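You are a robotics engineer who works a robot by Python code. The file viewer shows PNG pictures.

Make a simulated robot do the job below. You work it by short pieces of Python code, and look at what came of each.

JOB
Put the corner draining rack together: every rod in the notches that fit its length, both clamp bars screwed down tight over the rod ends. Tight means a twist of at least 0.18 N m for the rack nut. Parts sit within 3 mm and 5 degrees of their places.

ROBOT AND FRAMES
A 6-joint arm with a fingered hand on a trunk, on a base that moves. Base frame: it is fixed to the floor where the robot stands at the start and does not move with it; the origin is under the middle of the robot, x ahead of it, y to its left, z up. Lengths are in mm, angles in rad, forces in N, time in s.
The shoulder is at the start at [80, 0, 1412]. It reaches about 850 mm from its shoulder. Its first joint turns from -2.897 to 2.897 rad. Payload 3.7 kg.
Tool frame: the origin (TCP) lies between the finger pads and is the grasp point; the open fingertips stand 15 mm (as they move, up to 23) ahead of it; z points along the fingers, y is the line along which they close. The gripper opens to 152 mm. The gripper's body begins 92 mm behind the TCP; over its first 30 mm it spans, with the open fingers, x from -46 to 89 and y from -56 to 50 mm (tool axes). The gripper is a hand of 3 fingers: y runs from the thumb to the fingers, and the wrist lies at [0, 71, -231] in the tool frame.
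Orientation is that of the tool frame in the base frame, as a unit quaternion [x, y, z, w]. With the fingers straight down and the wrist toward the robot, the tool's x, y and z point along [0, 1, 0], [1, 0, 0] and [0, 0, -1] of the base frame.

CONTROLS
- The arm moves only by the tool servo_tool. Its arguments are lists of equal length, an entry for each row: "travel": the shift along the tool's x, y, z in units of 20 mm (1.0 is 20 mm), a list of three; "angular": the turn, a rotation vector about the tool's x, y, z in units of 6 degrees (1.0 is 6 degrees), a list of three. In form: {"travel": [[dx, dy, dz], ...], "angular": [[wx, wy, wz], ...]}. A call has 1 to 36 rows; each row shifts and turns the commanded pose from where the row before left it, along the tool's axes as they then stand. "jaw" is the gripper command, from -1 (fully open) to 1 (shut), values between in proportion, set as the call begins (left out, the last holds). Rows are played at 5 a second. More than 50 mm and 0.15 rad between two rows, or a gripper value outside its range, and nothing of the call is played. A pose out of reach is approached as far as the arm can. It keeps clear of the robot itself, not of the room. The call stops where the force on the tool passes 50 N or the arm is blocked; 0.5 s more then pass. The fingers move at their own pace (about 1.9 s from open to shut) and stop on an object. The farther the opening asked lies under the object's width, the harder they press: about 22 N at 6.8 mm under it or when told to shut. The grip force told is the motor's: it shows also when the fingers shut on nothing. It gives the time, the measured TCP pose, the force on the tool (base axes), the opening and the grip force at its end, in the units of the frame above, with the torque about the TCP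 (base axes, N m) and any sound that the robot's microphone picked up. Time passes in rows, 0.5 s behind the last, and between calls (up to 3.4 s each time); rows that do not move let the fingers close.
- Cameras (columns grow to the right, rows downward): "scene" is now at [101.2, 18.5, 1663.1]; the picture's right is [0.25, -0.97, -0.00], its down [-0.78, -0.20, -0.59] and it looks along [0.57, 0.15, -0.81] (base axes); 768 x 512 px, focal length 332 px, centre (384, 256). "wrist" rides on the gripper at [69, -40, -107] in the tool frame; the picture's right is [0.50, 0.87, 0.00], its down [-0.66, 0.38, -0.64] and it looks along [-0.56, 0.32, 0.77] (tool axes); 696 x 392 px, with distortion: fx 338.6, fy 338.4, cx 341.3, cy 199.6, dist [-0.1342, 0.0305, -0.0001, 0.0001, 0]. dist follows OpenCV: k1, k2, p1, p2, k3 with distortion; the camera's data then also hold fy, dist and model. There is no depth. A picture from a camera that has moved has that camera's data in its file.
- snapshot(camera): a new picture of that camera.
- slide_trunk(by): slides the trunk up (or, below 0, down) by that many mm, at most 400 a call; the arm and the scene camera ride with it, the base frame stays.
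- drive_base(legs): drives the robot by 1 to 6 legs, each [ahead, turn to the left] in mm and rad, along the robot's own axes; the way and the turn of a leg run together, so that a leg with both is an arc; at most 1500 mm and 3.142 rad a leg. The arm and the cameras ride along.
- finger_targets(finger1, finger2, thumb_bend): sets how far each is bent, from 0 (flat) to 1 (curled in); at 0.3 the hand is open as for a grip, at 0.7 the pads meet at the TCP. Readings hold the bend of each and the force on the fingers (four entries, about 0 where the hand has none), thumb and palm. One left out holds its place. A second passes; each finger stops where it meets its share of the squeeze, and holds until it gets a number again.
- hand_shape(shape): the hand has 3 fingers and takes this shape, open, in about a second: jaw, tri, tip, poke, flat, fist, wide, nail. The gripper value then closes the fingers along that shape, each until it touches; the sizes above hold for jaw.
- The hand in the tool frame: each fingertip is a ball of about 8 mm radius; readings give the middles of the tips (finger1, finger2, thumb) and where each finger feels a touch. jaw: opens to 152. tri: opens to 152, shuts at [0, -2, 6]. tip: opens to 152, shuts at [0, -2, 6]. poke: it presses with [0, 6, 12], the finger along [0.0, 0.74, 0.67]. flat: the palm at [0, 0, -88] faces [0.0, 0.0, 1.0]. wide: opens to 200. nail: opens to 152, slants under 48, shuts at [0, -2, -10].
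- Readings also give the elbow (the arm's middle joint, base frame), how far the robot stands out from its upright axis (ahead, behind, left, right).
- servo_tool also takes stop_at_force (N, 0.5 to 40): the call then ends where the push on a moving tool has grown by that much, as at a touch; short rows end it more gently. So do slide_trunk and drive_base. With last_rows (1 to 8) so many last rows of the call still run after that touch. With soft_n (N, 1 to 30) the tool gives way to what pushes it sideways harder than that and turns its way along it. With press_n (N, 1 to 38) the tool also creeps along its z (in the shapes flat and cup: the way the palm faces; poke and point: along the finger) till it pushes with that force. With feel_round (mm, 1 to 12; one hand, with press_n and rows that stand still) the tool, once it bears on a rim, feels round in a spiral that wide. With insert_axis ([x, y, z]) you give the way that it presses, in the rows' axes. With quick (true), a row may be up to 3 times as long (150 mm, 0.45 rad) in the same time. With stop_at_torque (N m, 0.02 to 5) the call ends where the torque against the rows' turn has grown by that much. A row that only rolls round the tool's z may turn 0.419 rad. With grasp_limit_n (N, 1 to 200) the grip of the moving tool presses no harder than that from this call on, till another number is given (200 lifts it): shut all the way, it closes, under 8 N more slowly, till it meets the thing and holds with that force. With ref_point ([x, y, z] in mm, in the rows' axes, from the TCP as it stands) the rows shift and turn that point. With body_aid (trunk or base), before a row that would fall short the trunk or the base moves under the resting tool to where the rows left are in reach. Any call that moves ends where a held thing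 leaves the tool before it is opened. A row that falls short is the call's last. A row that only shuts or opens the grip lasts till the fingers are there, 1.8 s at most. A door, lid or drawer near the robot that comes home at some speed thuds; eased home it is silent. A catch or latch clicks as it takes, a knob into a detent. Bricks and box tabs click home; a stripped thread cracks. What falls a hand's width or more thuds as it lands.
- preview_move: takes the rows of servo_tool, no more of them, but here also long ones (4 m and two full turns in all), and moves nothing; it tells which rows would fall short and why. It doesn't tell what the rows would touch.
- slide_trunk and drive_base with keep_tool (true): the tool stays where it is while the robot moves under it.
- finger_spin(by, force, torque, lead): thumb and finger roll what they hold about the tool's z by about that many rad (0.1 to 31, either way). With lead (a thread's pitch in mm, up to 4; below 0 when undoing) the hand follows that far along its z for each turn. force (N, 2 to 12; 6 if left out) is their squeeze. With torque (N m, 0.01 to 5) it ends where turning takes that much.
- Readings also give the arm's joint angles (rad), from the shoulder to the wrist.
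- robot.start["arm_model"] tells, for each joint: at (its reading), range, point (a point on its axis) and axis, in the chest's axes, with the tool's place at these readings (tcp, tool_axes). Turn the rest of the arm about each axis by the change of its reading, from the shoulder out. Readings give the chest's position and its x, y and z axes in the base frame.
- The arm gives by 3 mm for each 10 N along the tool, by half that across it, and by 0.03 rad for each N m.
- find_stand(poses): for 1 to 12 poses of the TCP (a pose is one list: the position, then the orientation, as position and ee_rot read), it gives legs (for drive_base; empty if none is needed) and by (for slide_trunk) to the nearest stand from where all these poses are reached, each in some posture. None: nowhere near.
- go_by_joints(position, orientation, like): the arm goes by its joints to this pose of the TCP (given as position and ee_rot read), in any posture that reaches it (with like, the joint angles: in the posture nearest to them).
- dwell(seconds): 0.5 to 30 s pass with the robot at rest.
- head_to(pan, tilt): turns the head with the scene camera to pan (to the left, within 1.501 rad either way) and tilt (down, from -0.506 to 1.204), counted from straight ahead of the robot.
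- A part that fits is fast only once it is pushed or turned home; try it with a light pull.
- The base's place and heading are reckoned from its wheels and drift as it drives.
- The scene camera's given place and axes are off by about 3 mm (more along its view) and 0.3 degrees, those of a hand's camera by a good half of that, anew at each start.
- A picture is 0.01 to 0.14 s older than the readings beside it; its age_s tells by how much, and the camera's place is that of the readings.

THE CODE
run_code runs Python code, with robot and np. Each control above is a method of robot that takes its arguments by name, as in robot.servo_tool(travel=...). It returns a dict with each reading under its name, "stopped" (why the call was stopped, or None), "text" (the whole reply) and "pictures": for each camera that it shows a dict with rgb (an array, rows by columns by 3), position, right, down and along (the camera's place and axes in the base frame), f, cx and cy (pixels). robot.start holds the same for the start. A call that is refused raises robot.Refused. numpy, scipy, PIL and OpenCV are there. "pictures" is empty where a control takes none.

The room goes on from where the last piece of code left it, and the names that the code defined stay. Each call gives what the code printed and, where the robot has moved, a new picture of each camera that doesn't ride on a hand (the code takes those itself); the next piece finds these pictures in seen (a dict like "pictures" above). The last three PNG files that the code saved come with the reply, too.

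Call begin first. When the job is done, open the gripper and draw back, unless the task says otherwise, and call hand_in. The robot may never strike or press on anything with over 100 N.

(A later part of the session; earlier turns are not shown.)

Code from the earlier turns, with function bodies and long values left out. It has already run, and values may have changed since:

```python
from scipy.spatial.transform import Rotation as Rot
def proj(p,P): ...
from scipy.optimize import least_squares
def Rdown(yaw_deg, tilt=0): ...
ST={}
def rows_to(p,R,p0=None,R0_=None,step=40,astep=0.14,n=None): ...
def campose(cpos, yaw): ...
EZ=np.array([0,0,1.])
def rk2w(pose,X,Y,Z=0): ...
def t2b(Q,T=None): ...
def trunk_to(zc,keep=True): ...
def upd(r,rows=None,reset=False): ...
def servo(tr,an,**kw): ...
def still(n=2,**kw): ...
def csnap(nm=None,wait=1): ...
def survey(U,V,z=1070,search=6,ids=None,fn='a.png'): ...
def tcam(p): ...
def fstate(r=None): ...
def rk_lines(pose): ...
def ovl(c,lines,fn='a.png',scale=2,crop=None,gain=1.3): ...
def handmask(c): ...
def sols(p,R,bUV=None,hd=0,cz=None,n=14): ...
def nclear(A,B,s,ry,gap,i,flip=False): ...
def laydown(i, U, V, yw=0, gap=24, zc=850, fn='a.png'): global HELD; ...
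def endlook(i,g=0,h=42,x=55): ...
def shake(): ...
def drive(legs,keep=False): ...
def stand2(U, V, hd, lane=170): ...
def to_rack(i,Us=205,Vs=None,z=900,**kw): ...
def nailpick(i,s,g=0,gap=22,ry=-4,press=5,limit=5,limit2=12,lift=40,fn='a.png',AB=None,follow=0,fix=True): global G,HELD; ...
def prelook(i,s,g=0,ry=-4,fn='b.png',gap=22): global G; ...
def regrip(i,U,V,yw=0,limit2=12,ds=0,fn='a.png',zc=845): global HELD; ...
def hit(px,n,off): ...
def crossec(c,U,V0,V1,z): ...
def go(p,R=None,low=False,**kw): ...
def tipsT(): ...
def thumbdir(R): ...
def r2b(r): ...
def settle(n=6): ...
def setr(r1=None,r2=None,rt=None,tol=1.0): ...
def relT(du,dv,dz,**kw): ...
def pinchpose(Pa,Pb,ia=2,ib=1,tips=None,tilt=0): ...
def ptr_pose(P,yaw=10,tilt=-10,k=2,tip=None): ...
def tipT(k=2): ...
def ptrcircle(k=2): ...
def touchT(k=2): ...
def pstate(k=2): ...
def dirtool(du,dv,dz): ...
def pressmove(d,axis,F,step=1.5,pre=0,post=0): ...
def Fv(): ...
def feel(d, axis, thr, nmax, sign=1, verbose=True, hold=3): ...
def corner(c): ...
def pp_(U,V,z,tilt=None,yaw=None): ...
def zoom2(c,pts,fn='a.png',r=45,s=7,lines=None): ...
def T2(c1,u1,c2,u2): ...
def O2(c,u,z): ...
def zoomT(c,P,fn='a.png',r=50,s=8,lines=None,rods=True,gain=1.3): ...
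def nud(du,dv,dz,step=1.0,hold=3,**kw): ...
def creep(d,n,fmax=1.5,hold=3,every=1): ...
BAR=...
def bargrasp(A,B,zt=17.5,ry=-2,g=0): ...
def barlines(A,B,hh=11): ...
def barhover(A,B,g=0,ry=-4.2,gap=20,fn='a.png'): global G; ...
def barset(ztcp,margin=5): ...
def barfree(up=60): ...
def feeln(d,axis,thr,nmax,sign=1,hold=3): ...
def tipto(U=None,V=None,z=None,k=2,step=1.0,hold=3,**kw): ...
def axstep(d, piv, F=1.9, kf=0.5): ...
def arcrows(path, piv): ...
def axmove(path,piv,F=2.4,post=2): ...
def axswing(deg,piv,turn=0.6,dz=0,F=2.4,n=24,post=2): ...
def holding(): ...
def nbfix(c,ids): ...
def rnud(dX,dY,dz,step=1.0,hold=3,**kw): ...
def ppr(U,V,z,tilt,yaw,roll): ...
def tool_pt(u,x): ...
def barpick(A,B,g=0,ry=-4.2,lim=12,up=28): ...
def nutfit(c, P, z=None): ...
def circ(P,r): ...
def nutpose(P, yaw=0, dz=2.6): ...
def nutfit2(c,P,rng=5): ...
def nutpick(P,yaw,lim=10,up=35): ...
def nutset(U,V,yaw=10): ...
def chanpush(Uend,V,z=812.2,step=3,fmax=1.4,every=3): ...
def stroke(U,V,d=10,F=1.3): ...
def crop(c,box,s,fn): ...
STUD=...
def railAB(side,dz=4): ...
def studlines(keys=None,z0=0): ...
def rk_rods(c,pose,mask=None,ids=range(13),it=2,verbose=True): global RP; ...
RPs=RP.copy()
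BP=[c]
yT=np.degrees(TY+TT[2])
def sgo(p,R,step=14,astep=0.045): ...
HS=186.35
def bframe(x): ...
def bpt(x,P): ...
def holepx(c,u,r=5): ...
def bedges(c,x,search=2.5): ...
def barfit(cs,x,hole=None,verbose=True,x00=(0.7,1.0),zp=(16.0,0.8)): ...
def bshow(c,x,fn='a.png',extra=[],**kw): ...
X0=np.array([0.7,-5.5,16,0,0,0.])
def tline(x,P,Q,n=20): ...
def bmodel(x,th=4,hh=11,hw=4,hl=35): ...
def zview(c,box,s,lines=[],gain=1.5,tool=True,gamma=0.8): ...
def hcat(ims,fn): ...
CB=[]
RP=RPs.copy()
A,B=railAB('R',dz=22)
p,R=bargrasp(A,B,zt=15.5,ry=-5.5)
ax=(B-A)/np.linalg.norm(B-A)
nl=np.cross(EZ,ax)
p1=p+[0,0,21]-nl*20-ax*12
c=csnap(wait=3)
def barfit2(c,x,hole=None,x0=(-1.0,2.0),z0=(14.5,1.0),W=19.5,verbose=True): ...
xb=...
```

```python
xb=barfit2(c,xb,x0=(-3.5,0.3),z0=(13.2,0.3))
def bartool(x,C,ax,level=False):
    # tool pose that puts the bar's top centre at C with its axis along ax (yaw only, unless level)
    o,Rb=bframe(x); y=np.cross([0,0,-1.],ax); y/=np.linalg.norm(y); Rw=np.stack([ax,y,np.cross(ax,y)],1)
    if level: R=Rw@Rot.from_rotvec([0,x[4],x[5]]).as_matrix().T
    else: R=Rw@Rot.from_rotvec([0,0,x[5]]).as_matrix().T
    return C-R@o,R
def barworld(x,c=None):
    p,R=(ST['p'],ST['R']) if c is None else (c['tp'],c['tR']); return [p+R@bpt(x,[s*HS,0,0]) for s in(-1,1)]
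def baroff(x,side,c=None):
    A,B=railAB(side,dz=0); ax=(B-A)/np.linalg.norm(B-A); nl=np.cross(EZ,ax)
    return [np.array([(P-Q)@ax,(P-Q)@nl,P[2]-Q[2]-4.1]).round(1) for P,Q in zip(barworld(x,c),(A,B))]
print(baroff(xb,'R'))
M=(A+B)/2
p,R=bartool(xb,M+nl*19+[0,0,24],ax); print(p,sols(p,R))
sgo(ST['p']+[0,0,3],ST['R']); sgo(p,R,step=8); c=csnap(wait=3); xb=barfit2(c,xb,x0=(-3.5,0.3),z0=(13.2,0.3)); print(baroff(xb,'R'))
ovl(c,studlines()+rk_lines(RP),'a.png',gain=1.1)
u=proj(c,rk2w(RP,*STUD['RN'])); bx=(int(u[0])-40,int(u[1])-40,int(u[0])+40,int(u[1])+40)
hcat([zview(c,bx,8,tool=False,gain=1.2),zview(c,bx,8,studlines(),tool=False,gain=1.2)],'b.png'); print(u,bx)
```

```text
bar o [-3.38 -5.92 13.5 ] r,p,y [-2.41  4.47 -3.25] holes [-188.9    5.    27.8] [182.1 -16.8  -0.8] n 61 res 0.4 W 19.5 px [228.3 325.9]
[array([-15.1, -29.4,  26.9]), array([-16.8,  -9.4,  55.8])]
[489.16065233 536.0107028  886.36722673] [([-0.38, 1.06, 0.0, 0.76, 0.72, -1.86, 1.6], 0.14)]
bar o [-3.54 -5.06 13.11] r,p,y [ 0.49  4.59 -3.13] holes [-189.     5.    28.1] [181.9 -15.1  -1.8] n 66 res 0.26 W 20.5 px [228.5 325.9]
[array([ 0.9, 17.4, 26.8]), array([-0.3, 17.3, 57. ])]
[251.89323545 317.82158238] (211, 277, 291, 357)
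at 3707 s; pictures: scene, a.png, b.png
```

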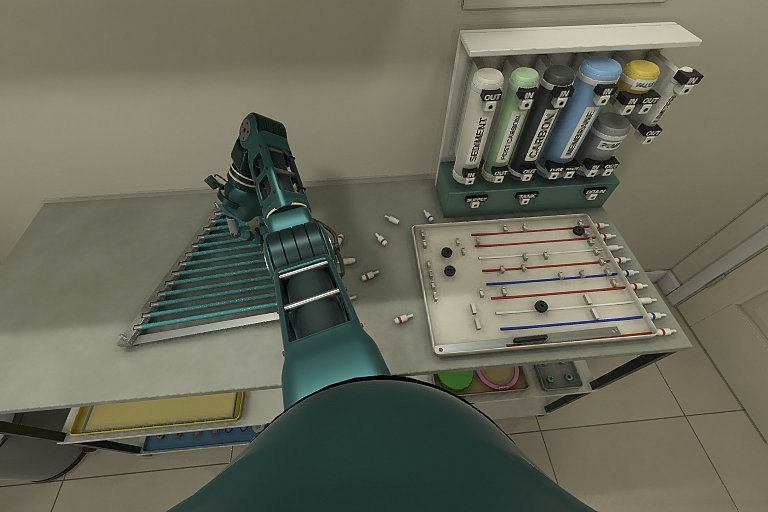

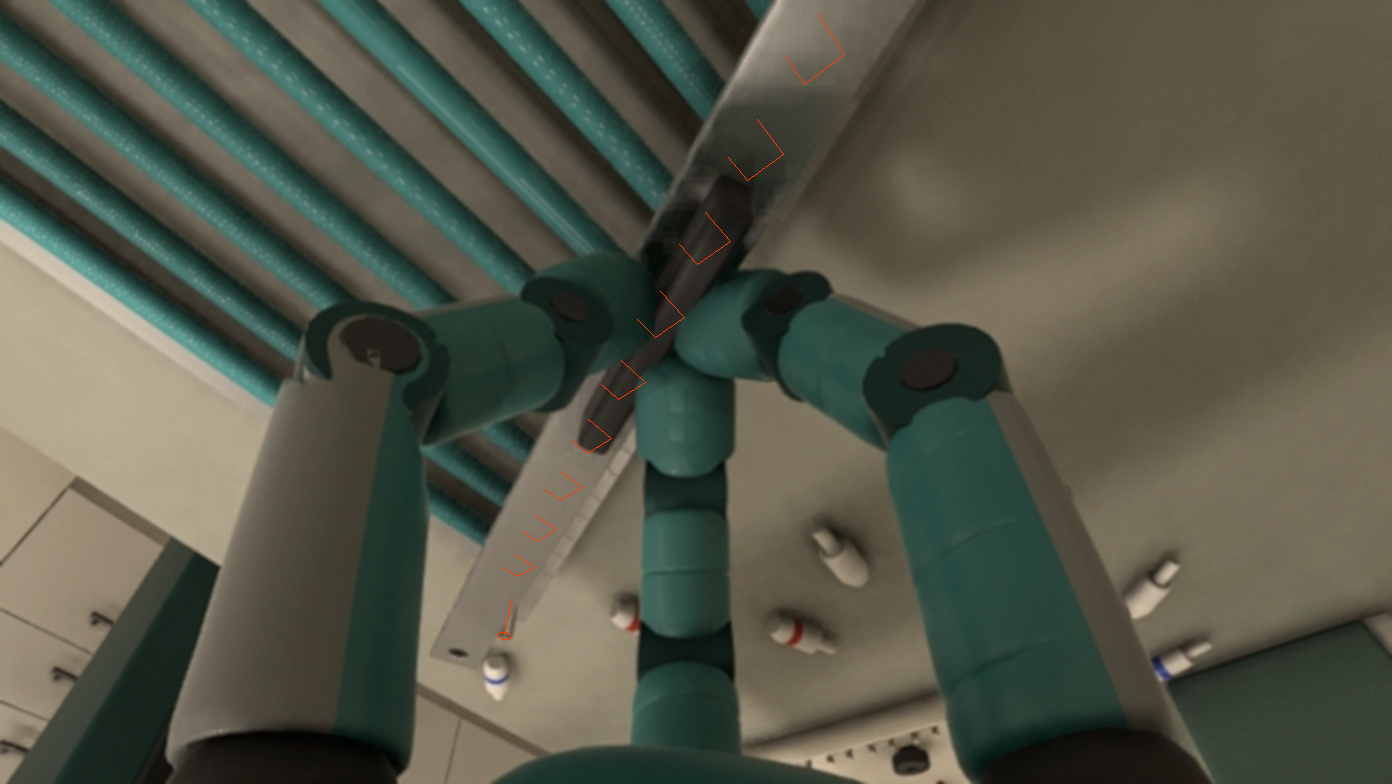

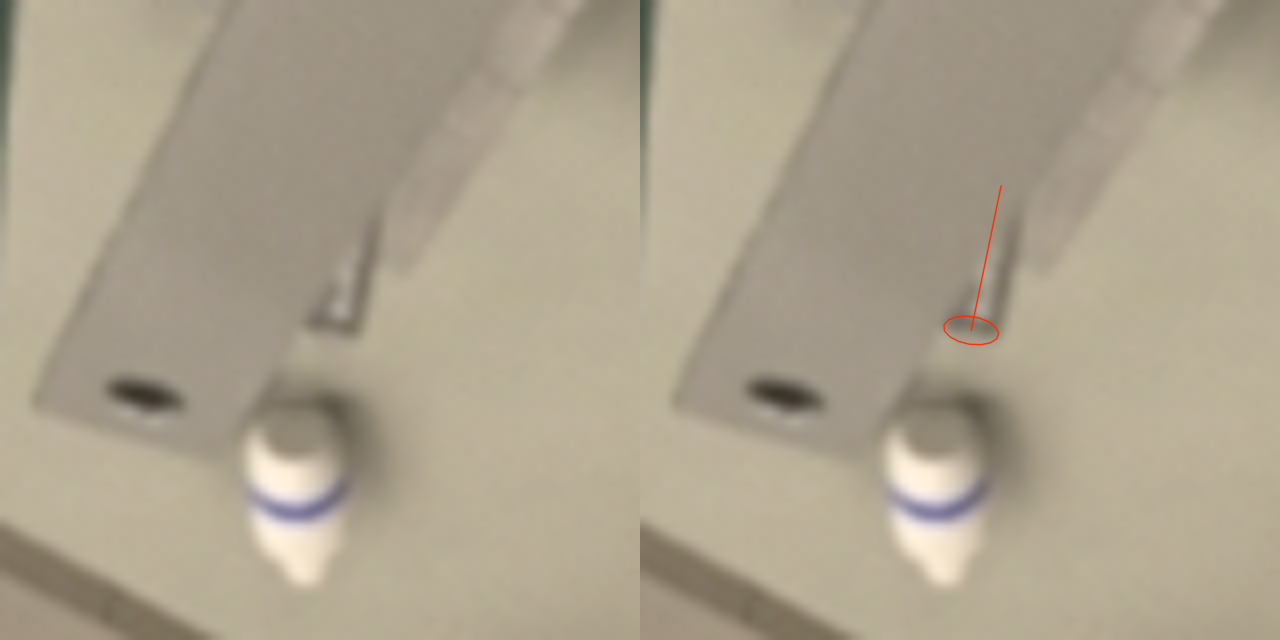

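```python
def bnud(da,dn,dz,dyaw=0,step=1.0,hold=3,about=0.0):
    # shift along the rail, to its left, up; turn left by dyaw (deg) about the bar point 'about' mm along it
    d=ax*da+nl*dn+EZ*dz; p,R=ST['p'].copy(),ST['R'].copy(); C=p+R@bpt(xb,[about,0,0]); Q=Rot.from_rotvec([0,0,np.radians(dyaw)]).as_matrix()
    n=max(1,int(np.ceil(max(np.linalg.norm(d),abs(np.radians(dyaw))*372)/step)))
    tr,an=rows_to(C+d+Q@(p-C),Q@R,p,R,n=n)
    tr+=[[0,0,0]]*hold; an+=[[0,0,0]]*hold
    for i in range(0,len(tr),36): r=servo(tr[i:i+36],an[i:i+36])
    return r
def bstate(side,x0=(-3.5,0.3),z0=(13.2,0.3),hole=None):
    global xb,cB
    cB=csnap(wait=0); xb=barfit2(cB,xb,x0=x0,z0=z0,hole=hole); r=ST['r']
    print('   off',baroff(xb,side),'F',r.get('mean force'),'T',r['ft_torque'],'z',ST['p'][2].round(1))
bnud(-8.3,-17.3,0,step=4); bstate('R')
bnud(0,0,-6,step=2); bstate('R')
for k in range(3):
    bnud(0,0,-3,step=1); bstate('R')
```

```text
bar o [-3.46 -5.76 13.28] r,p,y [-1.32  5.56 -3.21] holes [-188.6    4.9   31.2] [181.7 -16.4  -4.6] n 45 res 0.36 W 19.5 px [229.3 322.1]
   off [array([-7.7,  1.2, 23.9]), array([-9.5,  2.2, 60.1])] F [-0.11, -0.2, -2.52] T [-0.01, 0.01, 0.02] z 886.3
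bar o [-3.43 -5.87 13.33] r,p,y [-2.12  4.68 -3.33] holes [-188.8    5.2   28.3] [182.  -17.   -1.7] n 52 res 0.36 W 19.5 px [228.8 325.5]
   off [array([-7.4,  1.4, 20.9]), array([-8.7,  3.3, 51.2])] F [0.04, 0.16, -2.5] T [0.01, -0.02, 0.0] z 880.3
bar o [-3.42 -5.8  13.35] r,p,y [-1.84  4.6  -3.33] holes [-188.9    5.2   28.1] [182.  -16.8  -1.4] n 51 res 0.39 W 19.4 px [228.8 325.7]
   off [array([-6.9,  1.7, 17.7]), array([-8.1,  3.5, 47.7])] F [0.14, 0.22, -2.52] T [0.01, 0.02, 0.0] z 877.0
bar o [-3.47 -5.77 13.25] r,p,y [-6.27  3.95 -3.18] holes [-189.1    5.2   25.5] [182.2 -16.8   1. ] n 52 res 0.32 W 19.1 px [227.8 328.8]
   off [array([-7.2,  1.3, 17.9]), array([-8. ,  3.1, 42.6])] F [-0.13, 0.32, -2.28] T [-0.01, -0.03, -0.02] z 874.4
bar o [-3.43 -5.8  13.34] r,p,y [-3.7   2.78 -3.14] holes [-189.3    4.7   22.1] [182.4 -16.3   4.6] n 57 res 0.29 W 19.3 px [226.1 332.6]
   off [array([-7.5,  1.2, 18.5]), array([-7.9,  2.3, 36.1])] F [-0.13, -0.04, -2.18] T [-0.04, 0.03, 0.03] z 871.6
at 3716 s; pictures: scene
```

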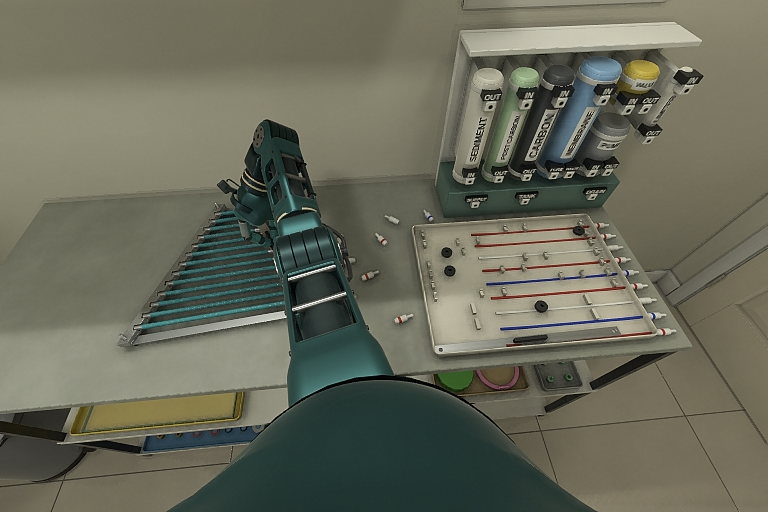

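```python
for d in (3,3,1.5,1,1,1):
    bnud(0,0,-d,step=1); bstate('R')
    if ST['r']['mean force'][2]>-1.0: break
hcat([zview(cB,(310,0,470,160),4,bmodel(xb)),zview(cB,(195,185,335,355),4,bmodel(xb),gain=1.2)],'b.png')
```

```text
bar o [-3.43 -5.73 13.34] r,p,y [-2.09  1.72 -3.17] holes [-189.4    4.7   18.8] [182.5 -16.1   7.9] n 51 res 0.28 W 19.4 px [225.2 336.5]
   off [array([-7.5,  1.5, 18.8]), array([-7.7,  2.4, 29.5])] F [-0.01, 0.07, -2.23] T [-0.02, 0.03, 0.01] z 868.4
bar o [-3.44 -5.54 13.32] r,p,y [-2.85  1.14 -3.13] holes [-189.5    4.7   16.8] [182.6 -15.8   9.9] n 56 res 0.23 W 19.2 px [224.6 338.9]
   off [array([-7.5,  1.8, 17.7]), array([-7.6,  2.5, 24.8])] F [-0.01, 0.07, 1.08] T [-0.03, 0.03, -0.01] z 865.5
at 3720 s; pictures: scene, b.png
```

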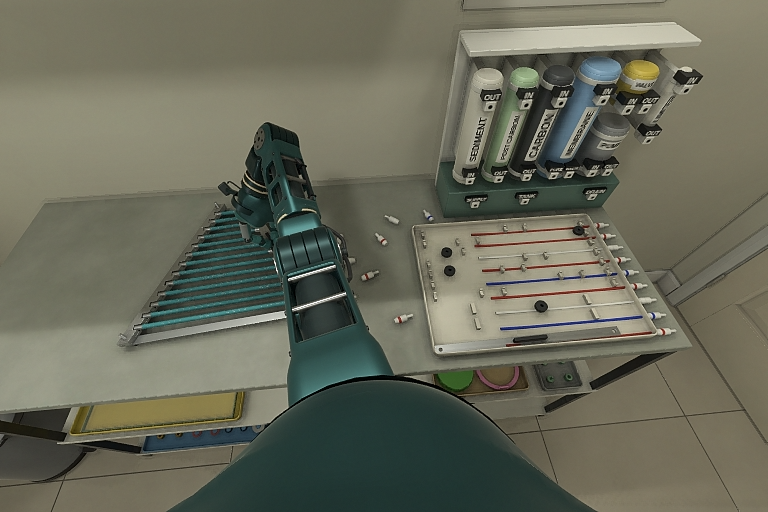

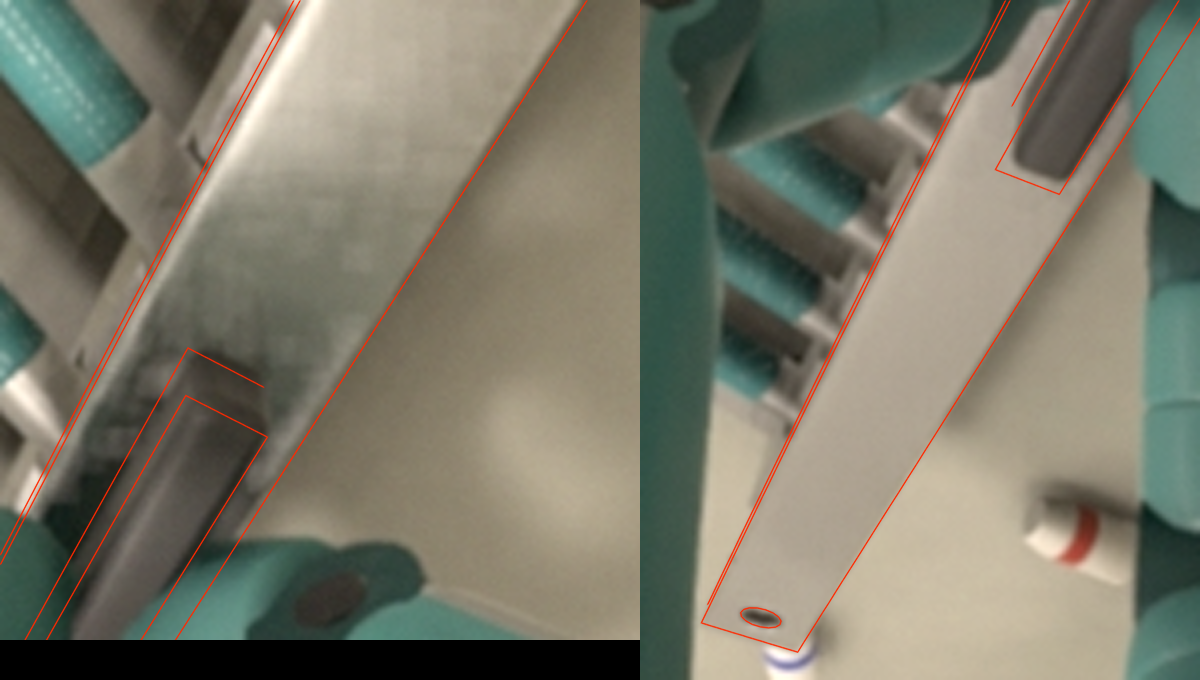

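```python
def barfit3(c,x,hz,side,verbose=True,W=19.5):
    # heights of both ends (underside over the rail top) are known
    tc=tcam(c); x=np.array(x,float); H=holepx(c,proj(tc,bpt(x,[-HS,0,0])))
    def pri(x): return np.r_[(proj(tc,bpt(x,[-HS,0,0]))-H)/0.15,[(P[2]-RP[3]-4.1-h)/0.2 for P,h in zip(barworld(x,c),hz)],x[3]/0.04]
    for search in (3,2,1.5):
        E=bedges(c,x,search); P=np.array([e[:3] for e in E])*[1,W/20,1];U=np.array([e[3] for e in E]);N=np.array([e[4] for e in E]); sg=np.sign(P[:,1])
        def f(y): return np.r_[((proj(tc,bpt(y[:6],P+np.outer(sg*y[6],[0,1,0])))-U)*N).sum(1)/0.8,pri(y[:6]),y[6]/2]
        s=least_squares(f,np.r_[x,0],loss='soft_l1',x_scale='jac'); x=s.x[:6]
    if verbose: print('bar o',x[:3].round(2),'r,p,y',np.degrees(x[3:]).round(2),'n',len(E),'res',round(np.median(np.abs(s.fun[:len(E)]))*0.8,2),'W',round(W+2*s.x[6],1),'px',H.round(1),'off',baroff(x,side,c))
    return x
xl=barfit3(cB,xb,(17.9,17.9),'R'); cLevel=cB
hcat([zview(cB,(310,0,470,160),4,bmodel(xl)),zview(cB,(195,185,335,355),4,bmodel(xl),gain=1.2)],'b.png')
```

```text
bar o [-2.95 -4.6  16.66] r,p,y [-1.13  0.01 -2.85] n 61 res 0.21 W 19.6 px [224.6 338.9] off [array([-7.1,  1.8, 17.9]), array([-7.1,  0.5, 17.9])]
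at 3720 s; pictures: b.png
```

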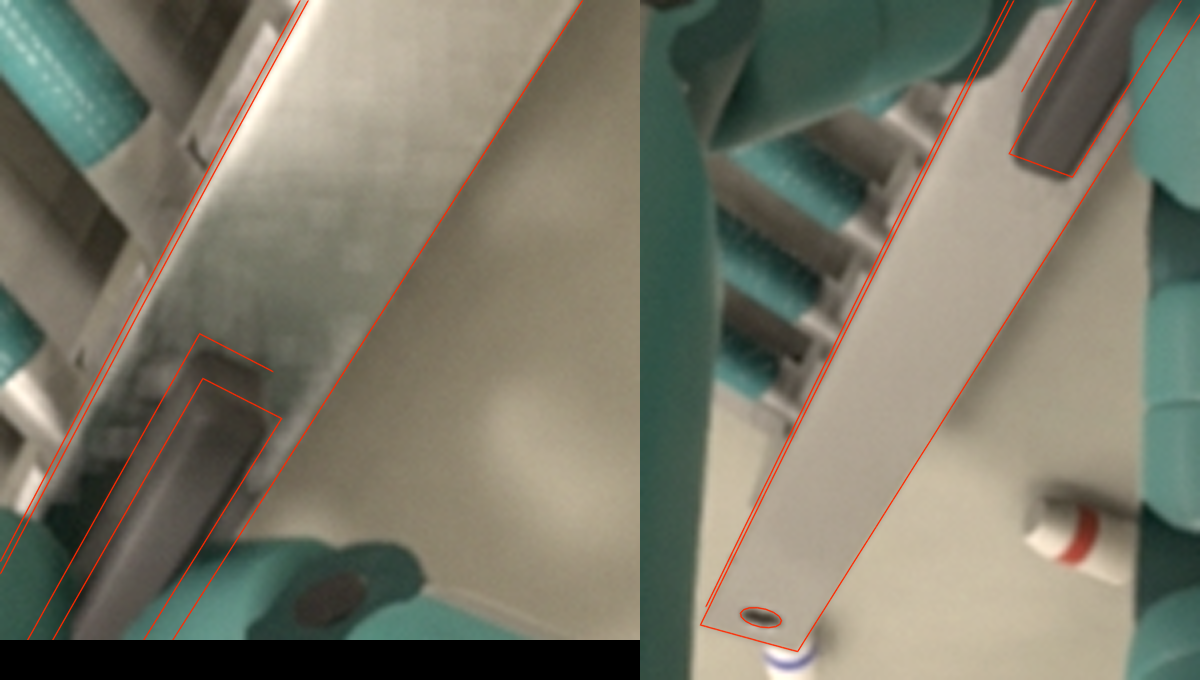

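```python
xb=xl.copy(); BX=dict(x0=(-3.2,0.2),z0=(16.6,0.2))
bnud(0,0,4); bstate('R',**BX)
def balign(side,tgt=(0,0,0),gain=1.0):
    o=baroff(xb,side); da=tgt[0]-(o[0][0]+o[1][0])/2; e0,e1=tgt[1]-o[0][1],tgt[2]-o[1][1]
    bnud(da*gain,(e0+e1)/2*gain,0,np.degrees((e1-e0)/372.7)*gain,step=1.5,hold=4); bstate(side,**BX)
balign('R'); balign('R')
```

```text
bar o [-3.18 -4.75 16.64] r,p,y [-1.07  1.1  -2.77] holes [-189.3    4.3   20.1] [182.9 -13.8  13.1] n 59 res 0.31 W 19.7 px [225.2 334.7]
   off [array([-7.3,  2.1, 18.2]), array([-7.4,  0.3, 25.3])] F [-0.19, 0.26, -2.25] T [-0.03, 0.0, -0.02] z 869.4
bar o [-3.2  -7.45 16.6 ] r,p,y [-0.01  1.05 -5.46] holes [-188.7   10.3   20. ] [182.3 -25.2  13.2] n 12 res 0.38 W 20.0 px [232.7 336.7]
   off [array([-0.5, -5.8, 18.1]), array([-0.9, 10.7, 24.7])] F [-2.03, -1.28, -2.81] T [0.0, -0.02, 0.03] z 868.9
bar o [-3.2  -6.68 16.6 ] r,p,y [-0.34  0.97 -7.17] holes [-188.1   16.6   19.7] [181.7 -29.9  13.5] n 15 res 0.72 W 20.1 px [240.5 338.9]
   off [array([-0.2, -7.5, 18.4]), array([-0.5,  6.2, 25.1])] F [-2.4, -1.95, -2.75] T [0.01, -0.04, 0.08] z 869.3
at 3727 s; pictures: scene
```

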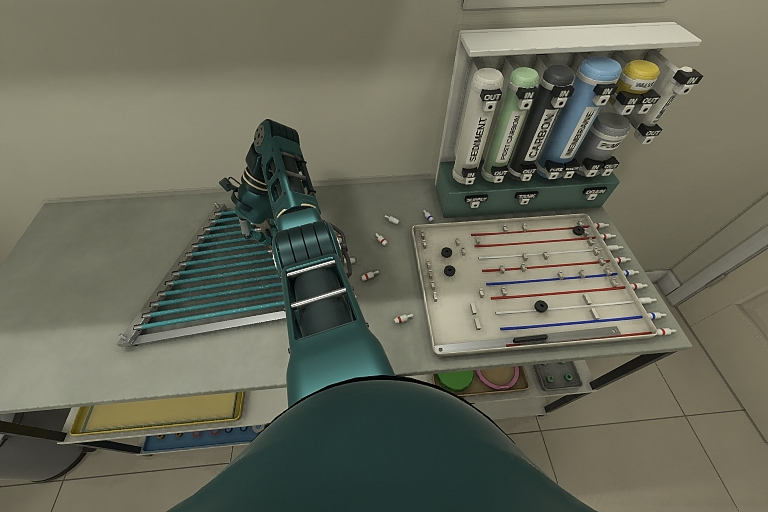

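```python
hcat([zview(cB,(310,0,470,160),4,[]),zview(cB,(195,185,335,355),4,[],gain=1.2)],'b.png'); ovl(cB,studlines()+rk_lines(RP),'a.png',gain=1.1); fstate()
```

```text
z 869.6 F [-2.4, -1.95, -2.75] T [0.01, -0.04, 0.08] gap 10.5 ff 13.9 [13.1, 9.9, 0.1, 0.0, 17.6, 0.0] [[5.6, 3.0, 5.4], [-8.0, 4.2, 3.6], [-0.9, -14.8, 5.8]] [[4.1, -1.4, 6.4], [-5.9, 0.4, 5.5], [0.0, -10.6, 5.4]]  []
at 3727 s; pictures: b.png, a.png
```

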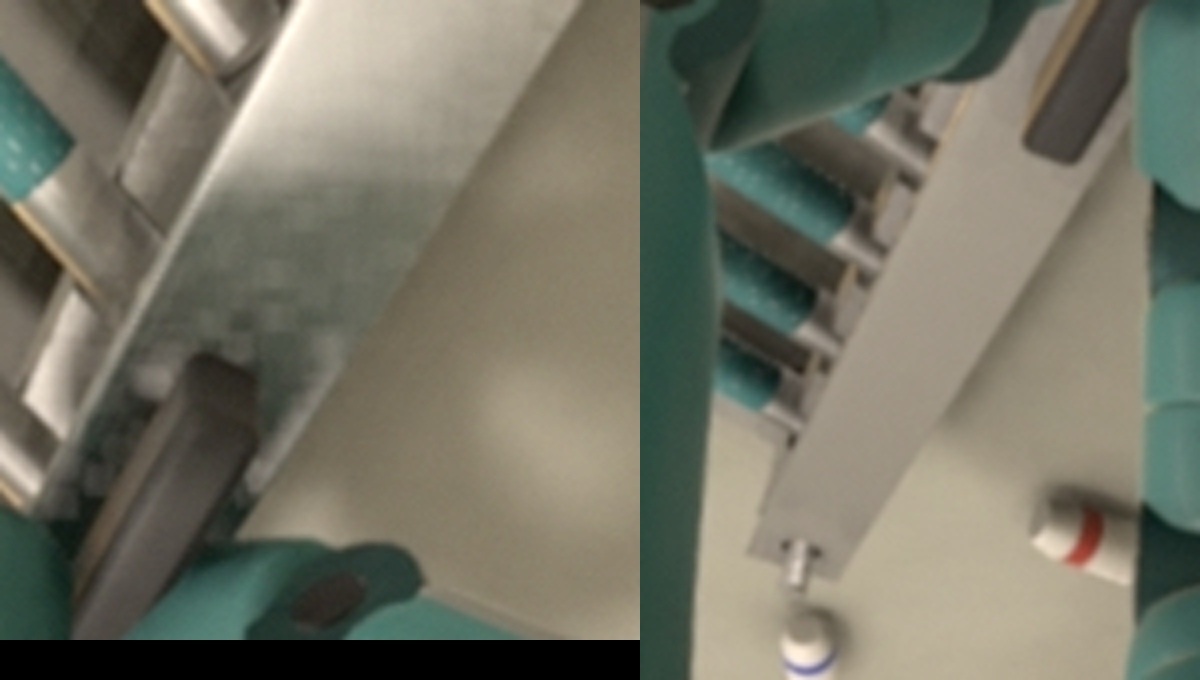

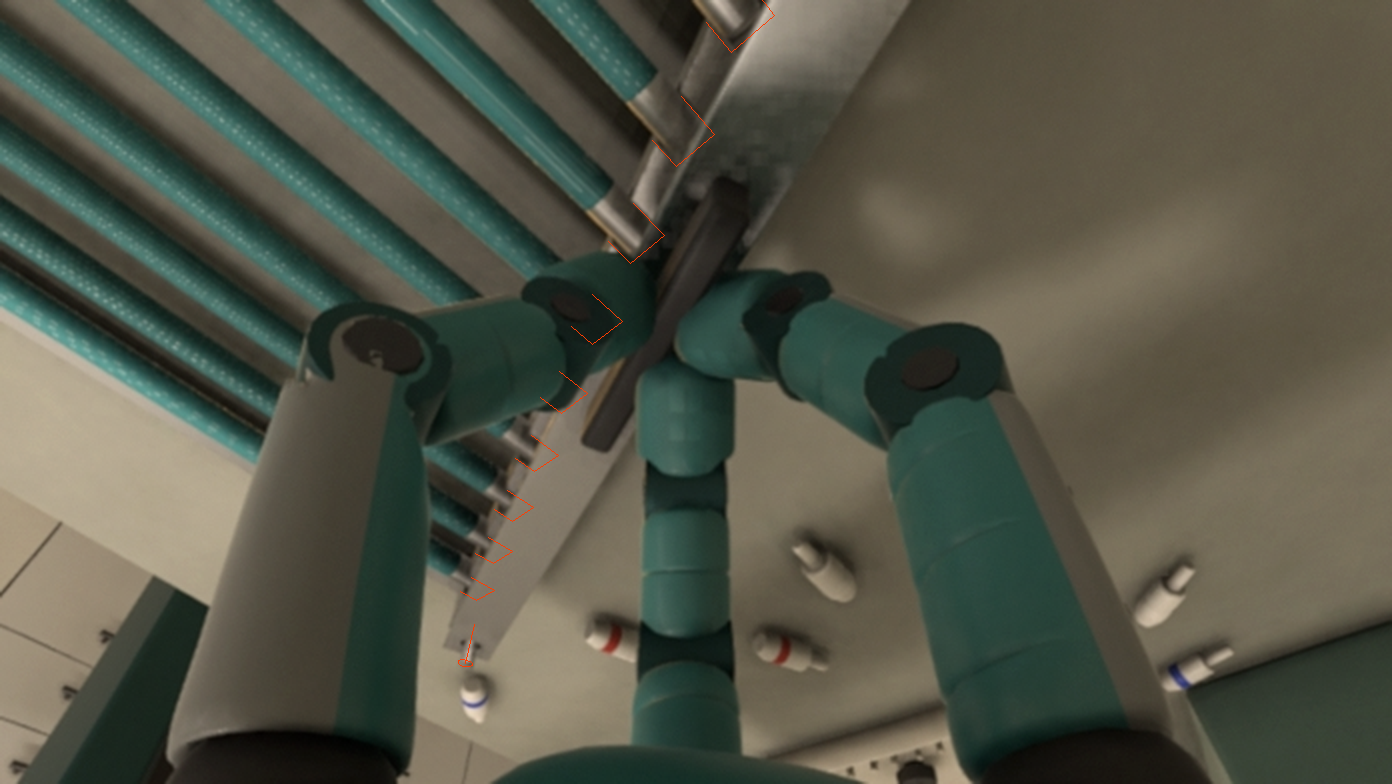

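```python
def Fr():
    F=np.array(ST['r'].get('mean force') or ST['r']['force']); return np.array([F@ax,F@nl,F[2]]).round(2)
def barfit4(c,x,side,H=None,hzf=None,W=19.6,x0=(-3.6,0.6),z0=(16.6,0.4),verbose=True):
    tc=tcam(c); x=np.array(x,float); S=railAB(side,0)[0]
    def pri(x):
        Pn,Pf=barworld(x,c); r=[(Pn[:2]-S[:2])/0.8,[(x[0]-x0[0])/x0[1],(x[2]-z0[0])/z0[1],x[3]/0.04]]
        if H is not None: r.append((proj(tc,bpt(x,[-HS,0,0]))-H)/0.5)
        if hzf is not None: r.append([(Pf[2]-RP[3]-4.1-hzf)/0.2])
        return np.concatenate(r)
    x=least_squares(lambda y:np.r_[pri(y),(y[1]+4.7)/0.5,(y[4]-x[4])/0.05],x,x_scale='jac').x
    for search in (3.5,2,1.5):
        E=bedges(c,x,search); P=np.array([e[:3] for e in E])*[1,W/20,1];U=np.array([e[3] for e in E]);N=np.array([e[4] for e in E]); sg=np.sign(P[:,1])
        def f(y): return np.r_[((proj(tc,bpt(y[:6],P+np.outer(sg*y[6],[0,1,0])))-U)*N).sum(1)/0.8,pri(y[:6]),y[6]/1]
        s=least_squares(f,np.r_[x,0],loss='soft_l1',x_scale='jac'); x=s.x[:6]
    if verbose: print('bar o',x[:3].round(2),'r,p,y',np.degrees(x[3:]).round(2),'n',len(E),'res',round(np.median(np.abs(s.fun[:len(E)]))*0.8,2),'W',round(W+2*s.x[6],1),'off',baroff(x,side,c),'F',Fr())
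    return x
print(Fr())
for k in range(4):
    if Fr()[0]>-0.6: break
    bnud(-0.6,0,0); print(Fr())
cB=csnap(wait=0); xb=barfit4(cB,xl,'R',H=np.array([234.7,321.5]))
hcat([zview(cB,(310,0,470,160),4,bmodel(xb)),zview(cB,(195,185,335,355),4,bmodel(xb),gain=1.2)],'b.png')
```

```text
[-3.09 -0.12 -2.75]
[-2.67  0.02 -2.83]
[-1.41 -0.36 -2.55]
[-1.49 -0.5  -2.6 ]
[ 0.24 -0.12 -2.51]
bar o [-2.12 -4.73 16.94] r,p,y [-0.2   4.36 -4.29] n 58 res 0.36 W 19.8 off [array([-0.7,  0.6,  6.8]), array([-1.9, -6.1, 35.9])] F [ 0.24 -0.12 -2.51]
at 3732 s; pictures: scene, b.png
```

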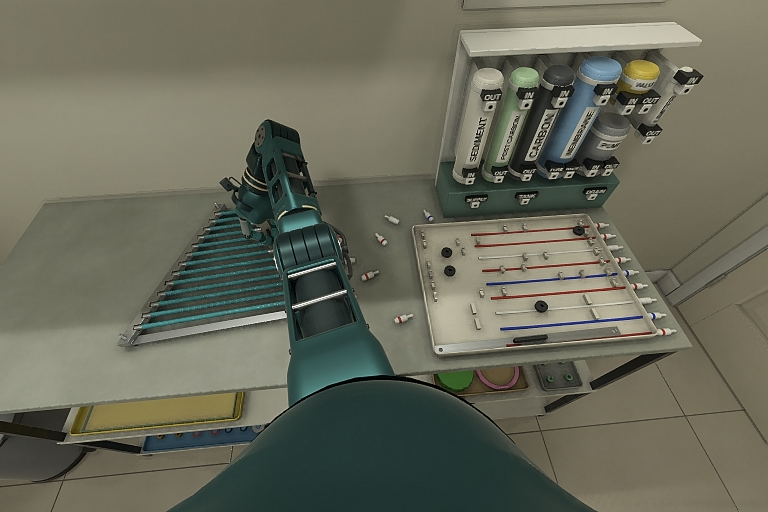

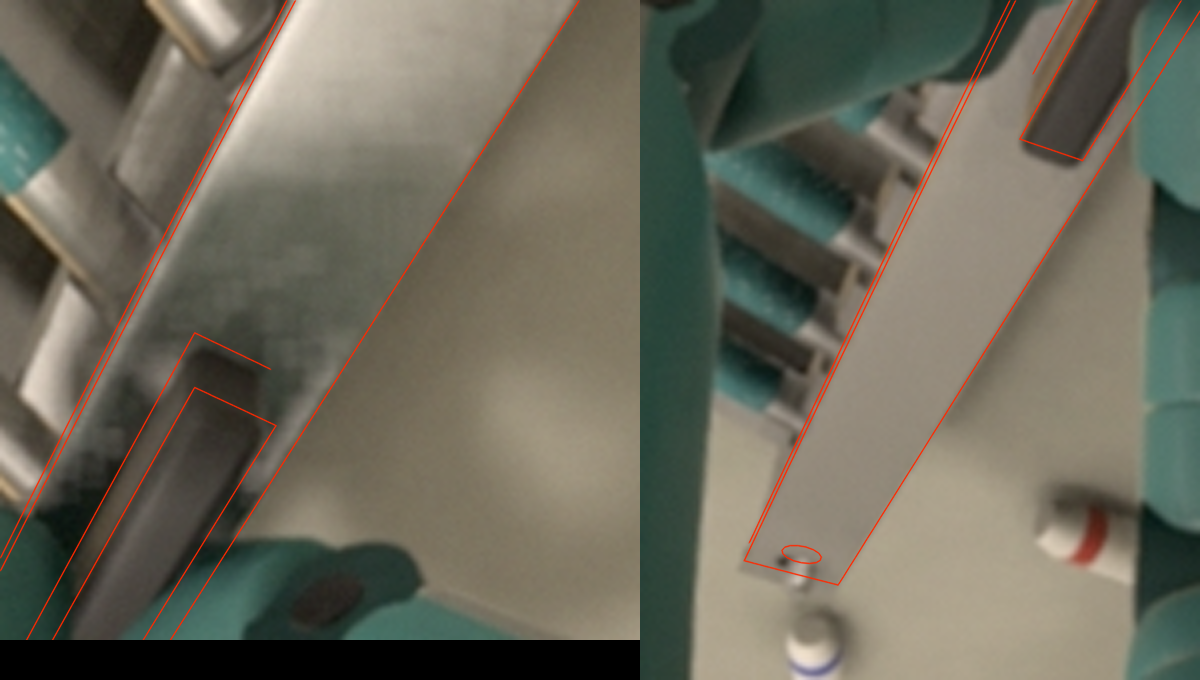

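```python
xb=barfit4(cB,xb,'R',H=np.array([234.0,325.2]))
def b4(side,**kw):
    global xb,cB
    cB=csnap(wait=0); xb=barfit4(cB,xb,side,**kw); return baroff(xb,side)
o=baroff(xb,'R')
bnud(0,0,0,np.degrees(-o[1][1]/372.7),step=1.5,about=-HS); o=b4('R')
bnud(0,0,-5); o=b4('R')
hcat([zview(cB,(310,0,470,160),4,bmodel(xb)),zview(cB,(195,185,335,355),4,bmodel(xb),gain=1.2)],'b.png')
```

```text
bar o [-2.63 -4.7  16.8 ] r,p,y [ 0.26  3.84 -4.18] n 60 res 0.29 W 19.8 off [array([-1.3,  1.1,  8.6]), array([-2.3, -6.5, 34.4])] F [ 0.24 -0.12 -2.51]
bar o [-2.94 -4.68 16.61] r,p,y [ 0.04  3.45 -4.11] n 60 res 0.17 W 19.7 off [array([-2. ,  1.1, 10.5]), array([-2.7, -0. , 33.6])] F [-0.09 -0.39 -2.48]
bar o [-3.16 -4.61 16.63] r,p,y [ 0.1   2.15 -4.25] n 64 res 0.15 W 19.6 off [array([-2.4,  1.8,  9.1]), array([-2.7,  1.4, 23.9])] F [ 0.11 -0.48 -2.74]
at 3737 s; pictures: scene, b.png
```

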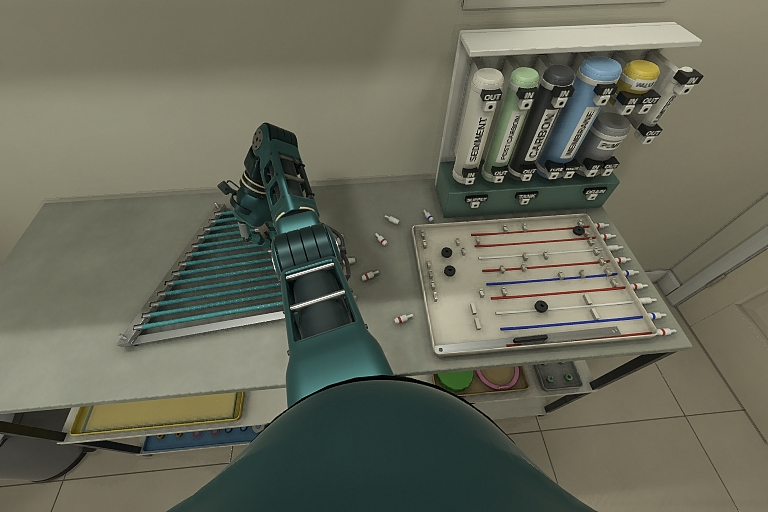

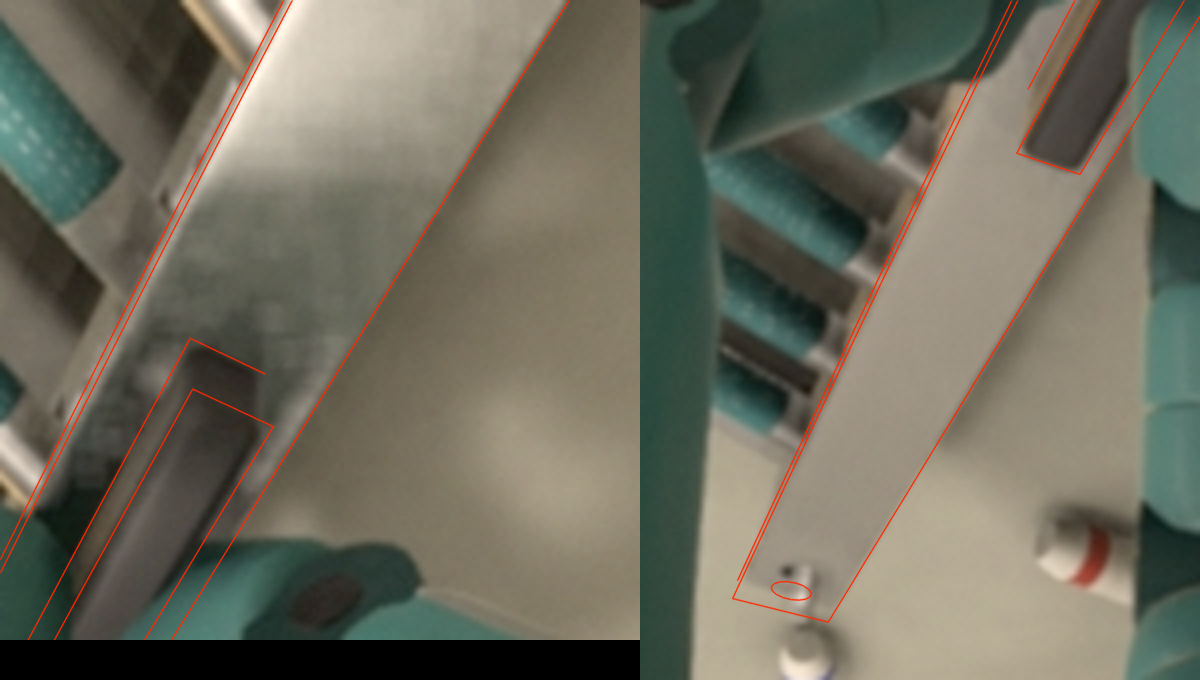

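```python
xb=barfit4(cB,xb,'R',H=np.array([234.3,327.8])); o=baroff(xb,'R')
e0,e1=0.6-o[0][1],0.3-o[1][1]
bnud(0.5,(e0+e1)/2,0,np.degrees((e1-e0)/372.7),step=1); print(Fr())
for k in range(8):
    bnud(0,0,-1.5); print(ST['p'][2].round(1),Fr())
    if Fr()[2]>-1.0: break
o=b4('R')
hcat([zview(cB,(310,0,470,160),4,bmodel(xb)),zview(cB,(195,185,335,355),4,bmodel(xb),gain=1.2)],'b.png')
```

```text
bar o [-2.31 -4.64 16.78] r,p,y [-0.2   3.12 -4.51] n 63 res 0.26 W 19.7 off [array([-1.4,  0.9,  5.9]), array([-2. ,  2.3, 26.8])] F [ 0.11 -0.48 -2.74]
[ 0.03 -0.31 -2.49]
863.0 [-0.13  0.03 -2.55]
861.7 [ 0.02 -0.03 -2.48]
860.2 [-0.17 -0.16 -2.35]
859.0 [-0.08 -0.22 -2.24]
857.3 [ 0.22 -0.36 -2.27]
855.9 [-0.05 -0.54 -2.22]
854.5 [-0.2  -0.24 -2.3 ]
852.8 [ 0.04  0.41 -2.21]
bar o [-3.17 -4.67 16.6 ] r,p,y [ 0.    0.87 -4.32] n 66 res 0.19 W 19.7 off [array([-0.8,  0.2,  1.4]), array([-0.9, -2.3,  9. ])] F [ 0.04  0.41 -2.21]
at 3750 s; pictures: scene, b.png
```

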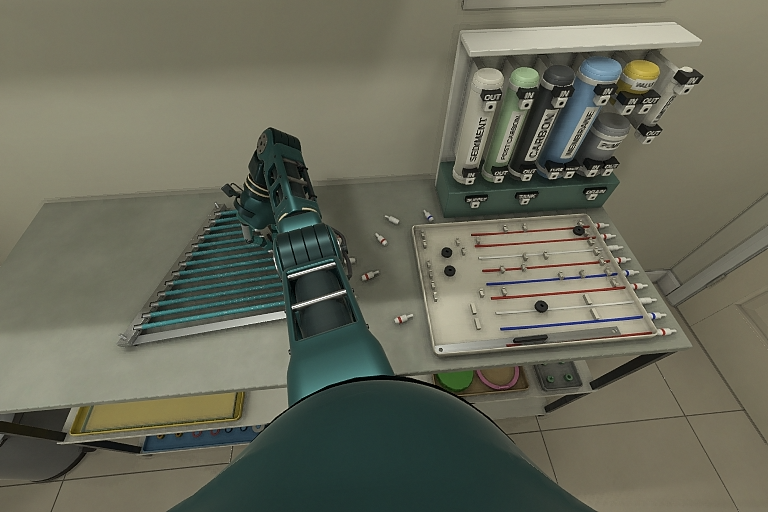

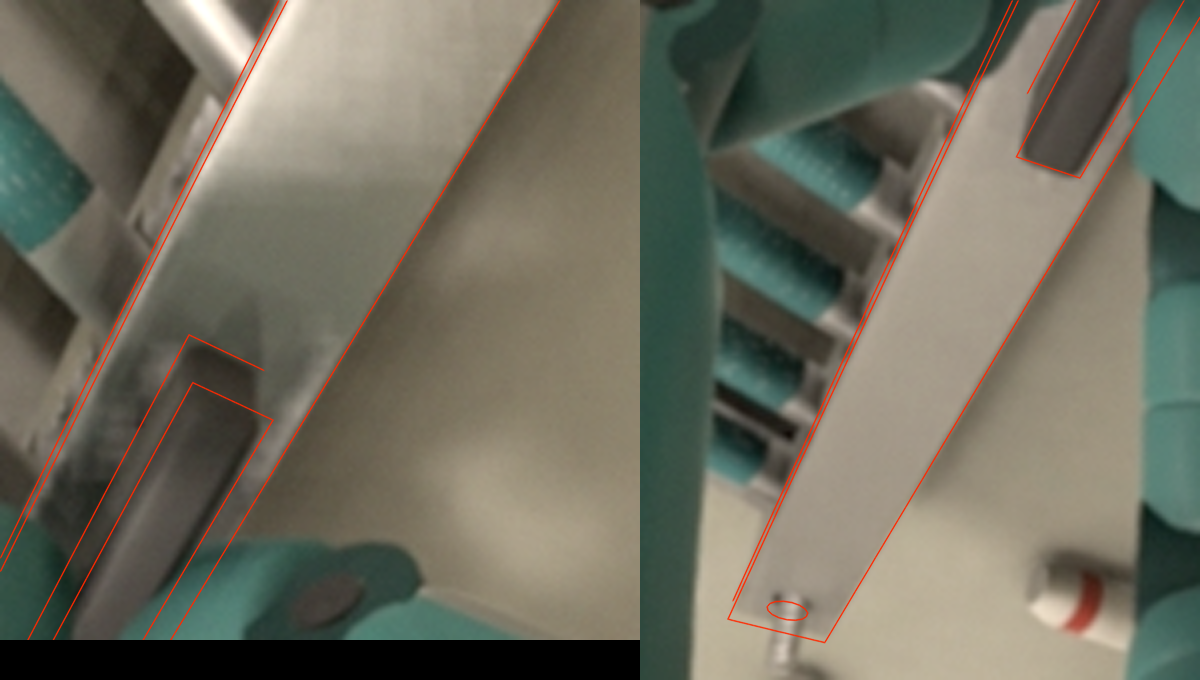

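```python
for k in range(9):
    bnud(0,0.15*Fr()[1],-1.0); print(ST['p'][2].round(1),Fr())
    if Fr()[2]>-0.6: break
o=b4('R')
```

```text
852.1 [-0.09  0.25 -2.36]
851.3 [-0.13  0.1  -2.49]
850.0 [-0.11 -0.4  -2.32]
849.1 [-0.17  0.12 -1.95]
848.3 [-0.1  -0.08 -2.04]
847.6 [ 0.33 -0.42 -0.37]
bar o [-3.13 -4.81 16.61] r,p,y [ 0.05  0.12 -4.5 ] n 66 res 0.16 W 19.8 off [array([-1.2,  0.7, -1.2]), array([-1.3, -0.6,  1.1])] F [ 0.33 -0.42 -0.37]
at 3759 s; pictures: scene
```

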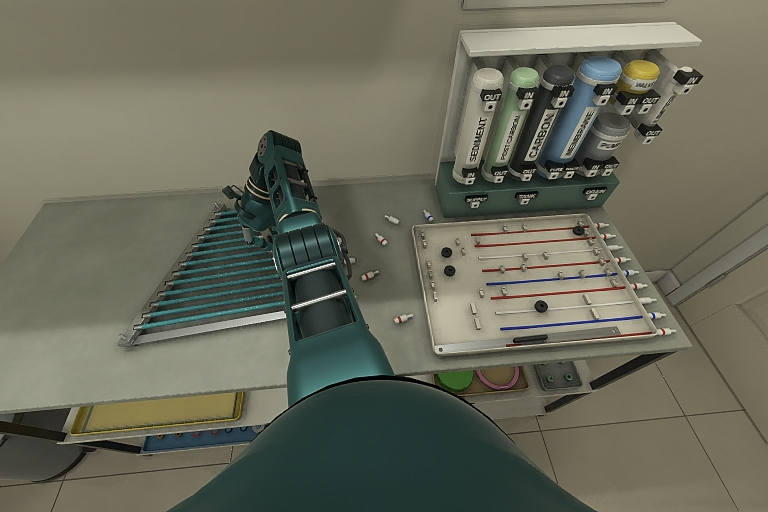

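```python
barfree(up=38); fstate()
trunk_to(1290)
sgo0=lambda p,R: go(p,R,step=25)
go(ST['p']+[0,0,25],ST['R']); go(rk2w(RP,-190,-90,110),Rdown(yT+70,5))
upd(robot.hand_shape(shape='wide'))
p,R=campose(rk2w(RP,-150,-90,290),np.degrees(RP[2])+10); print(sols(p,R)); go(p,R); c=csnap(wait=2)
ovl(c,studlines(z0=4),'a.png',gain=1.1)
```

```text
z 848.0 F [-0.38, -0.29, 0.11] T [-0.02, -0.04, 0.01] gap 27.6 ff 0.1 [0.0, 0.0, 0.0, 0.0, 0.0, 0.1] [[18.1, 9.9, 5.6], [-18.8, 10.5, 5.8], [0.2, -21.0, 6.8]] None  []
z 886.3 F [0.1, 0.0, -0.5] T [0.01, 0.0, -0.07] gap 27.6 ff 0.1 [0.0, 0.0, 0.0, 0.1, 0.0, 0.1] [[18.1, 9.9, 5.6], [-18.8, 10.5, 5.8], [0.2, -21.0, 6.8]] None  []
trunk None [-80.2, 240.9, 1291.9] [498.8, 518.8, 885.2]
[([-0.43, 0.44, 0.0, 1.82, 0.58, -1.21, 2.02], 0.75)]
at 3772 s; pictures: scene, a.png
```

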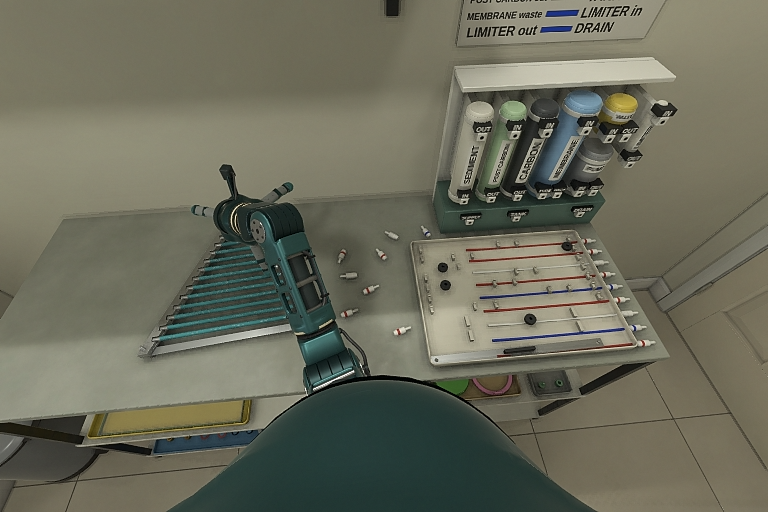

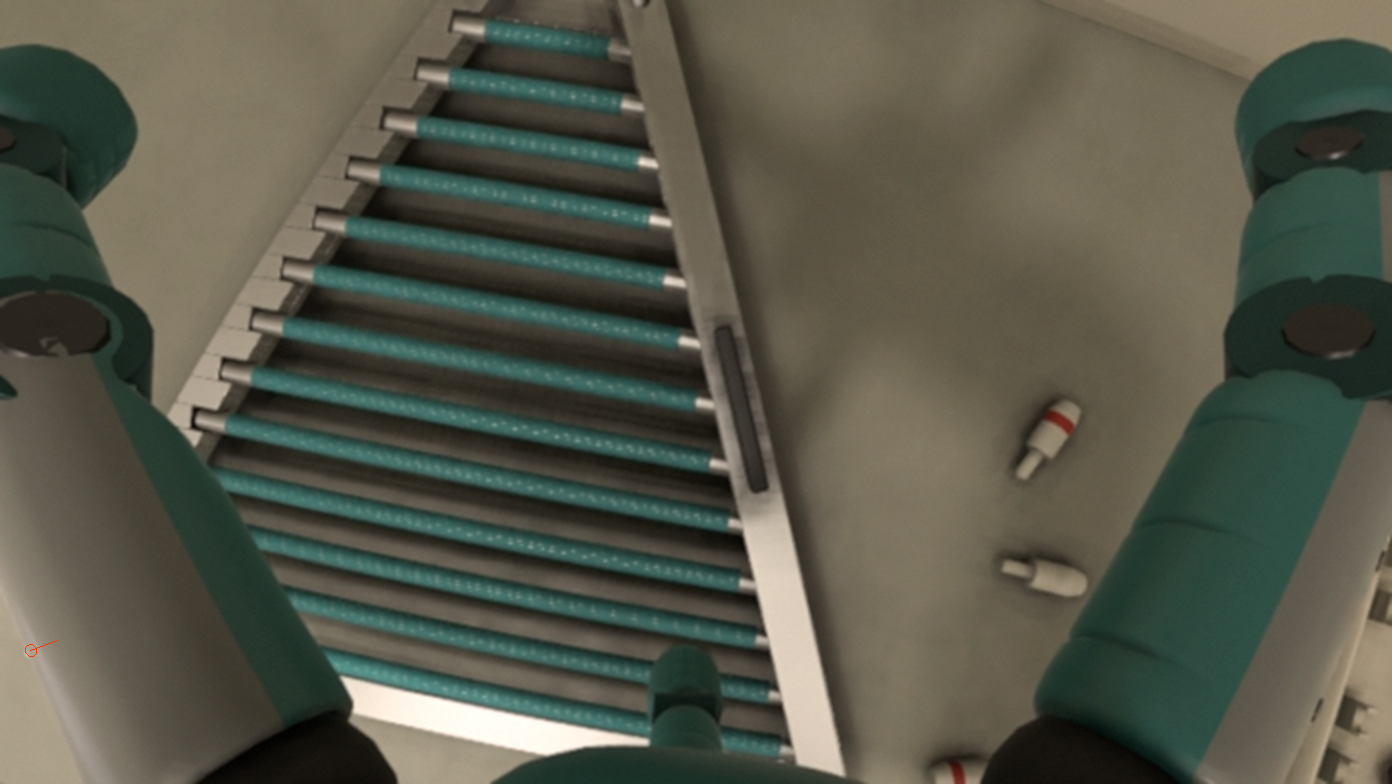

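```python
still(1,jaw=-1,grasp_limit_n=200); settle()
c=survey(640,-80,z=1085,search=6,fn='a.png')
A,B=[t2b(P) for P in BAR[2]]; ovl(c,barlines(A,B),'b.png',gain=1.1)
```

```text
tray 10 / 13 [-2.608649e+02 -3.593820e+01  4.800000e-03 -8.776000e-01] res px 0.25
at 3777 s; pictures: scene, a.png, b.png
```

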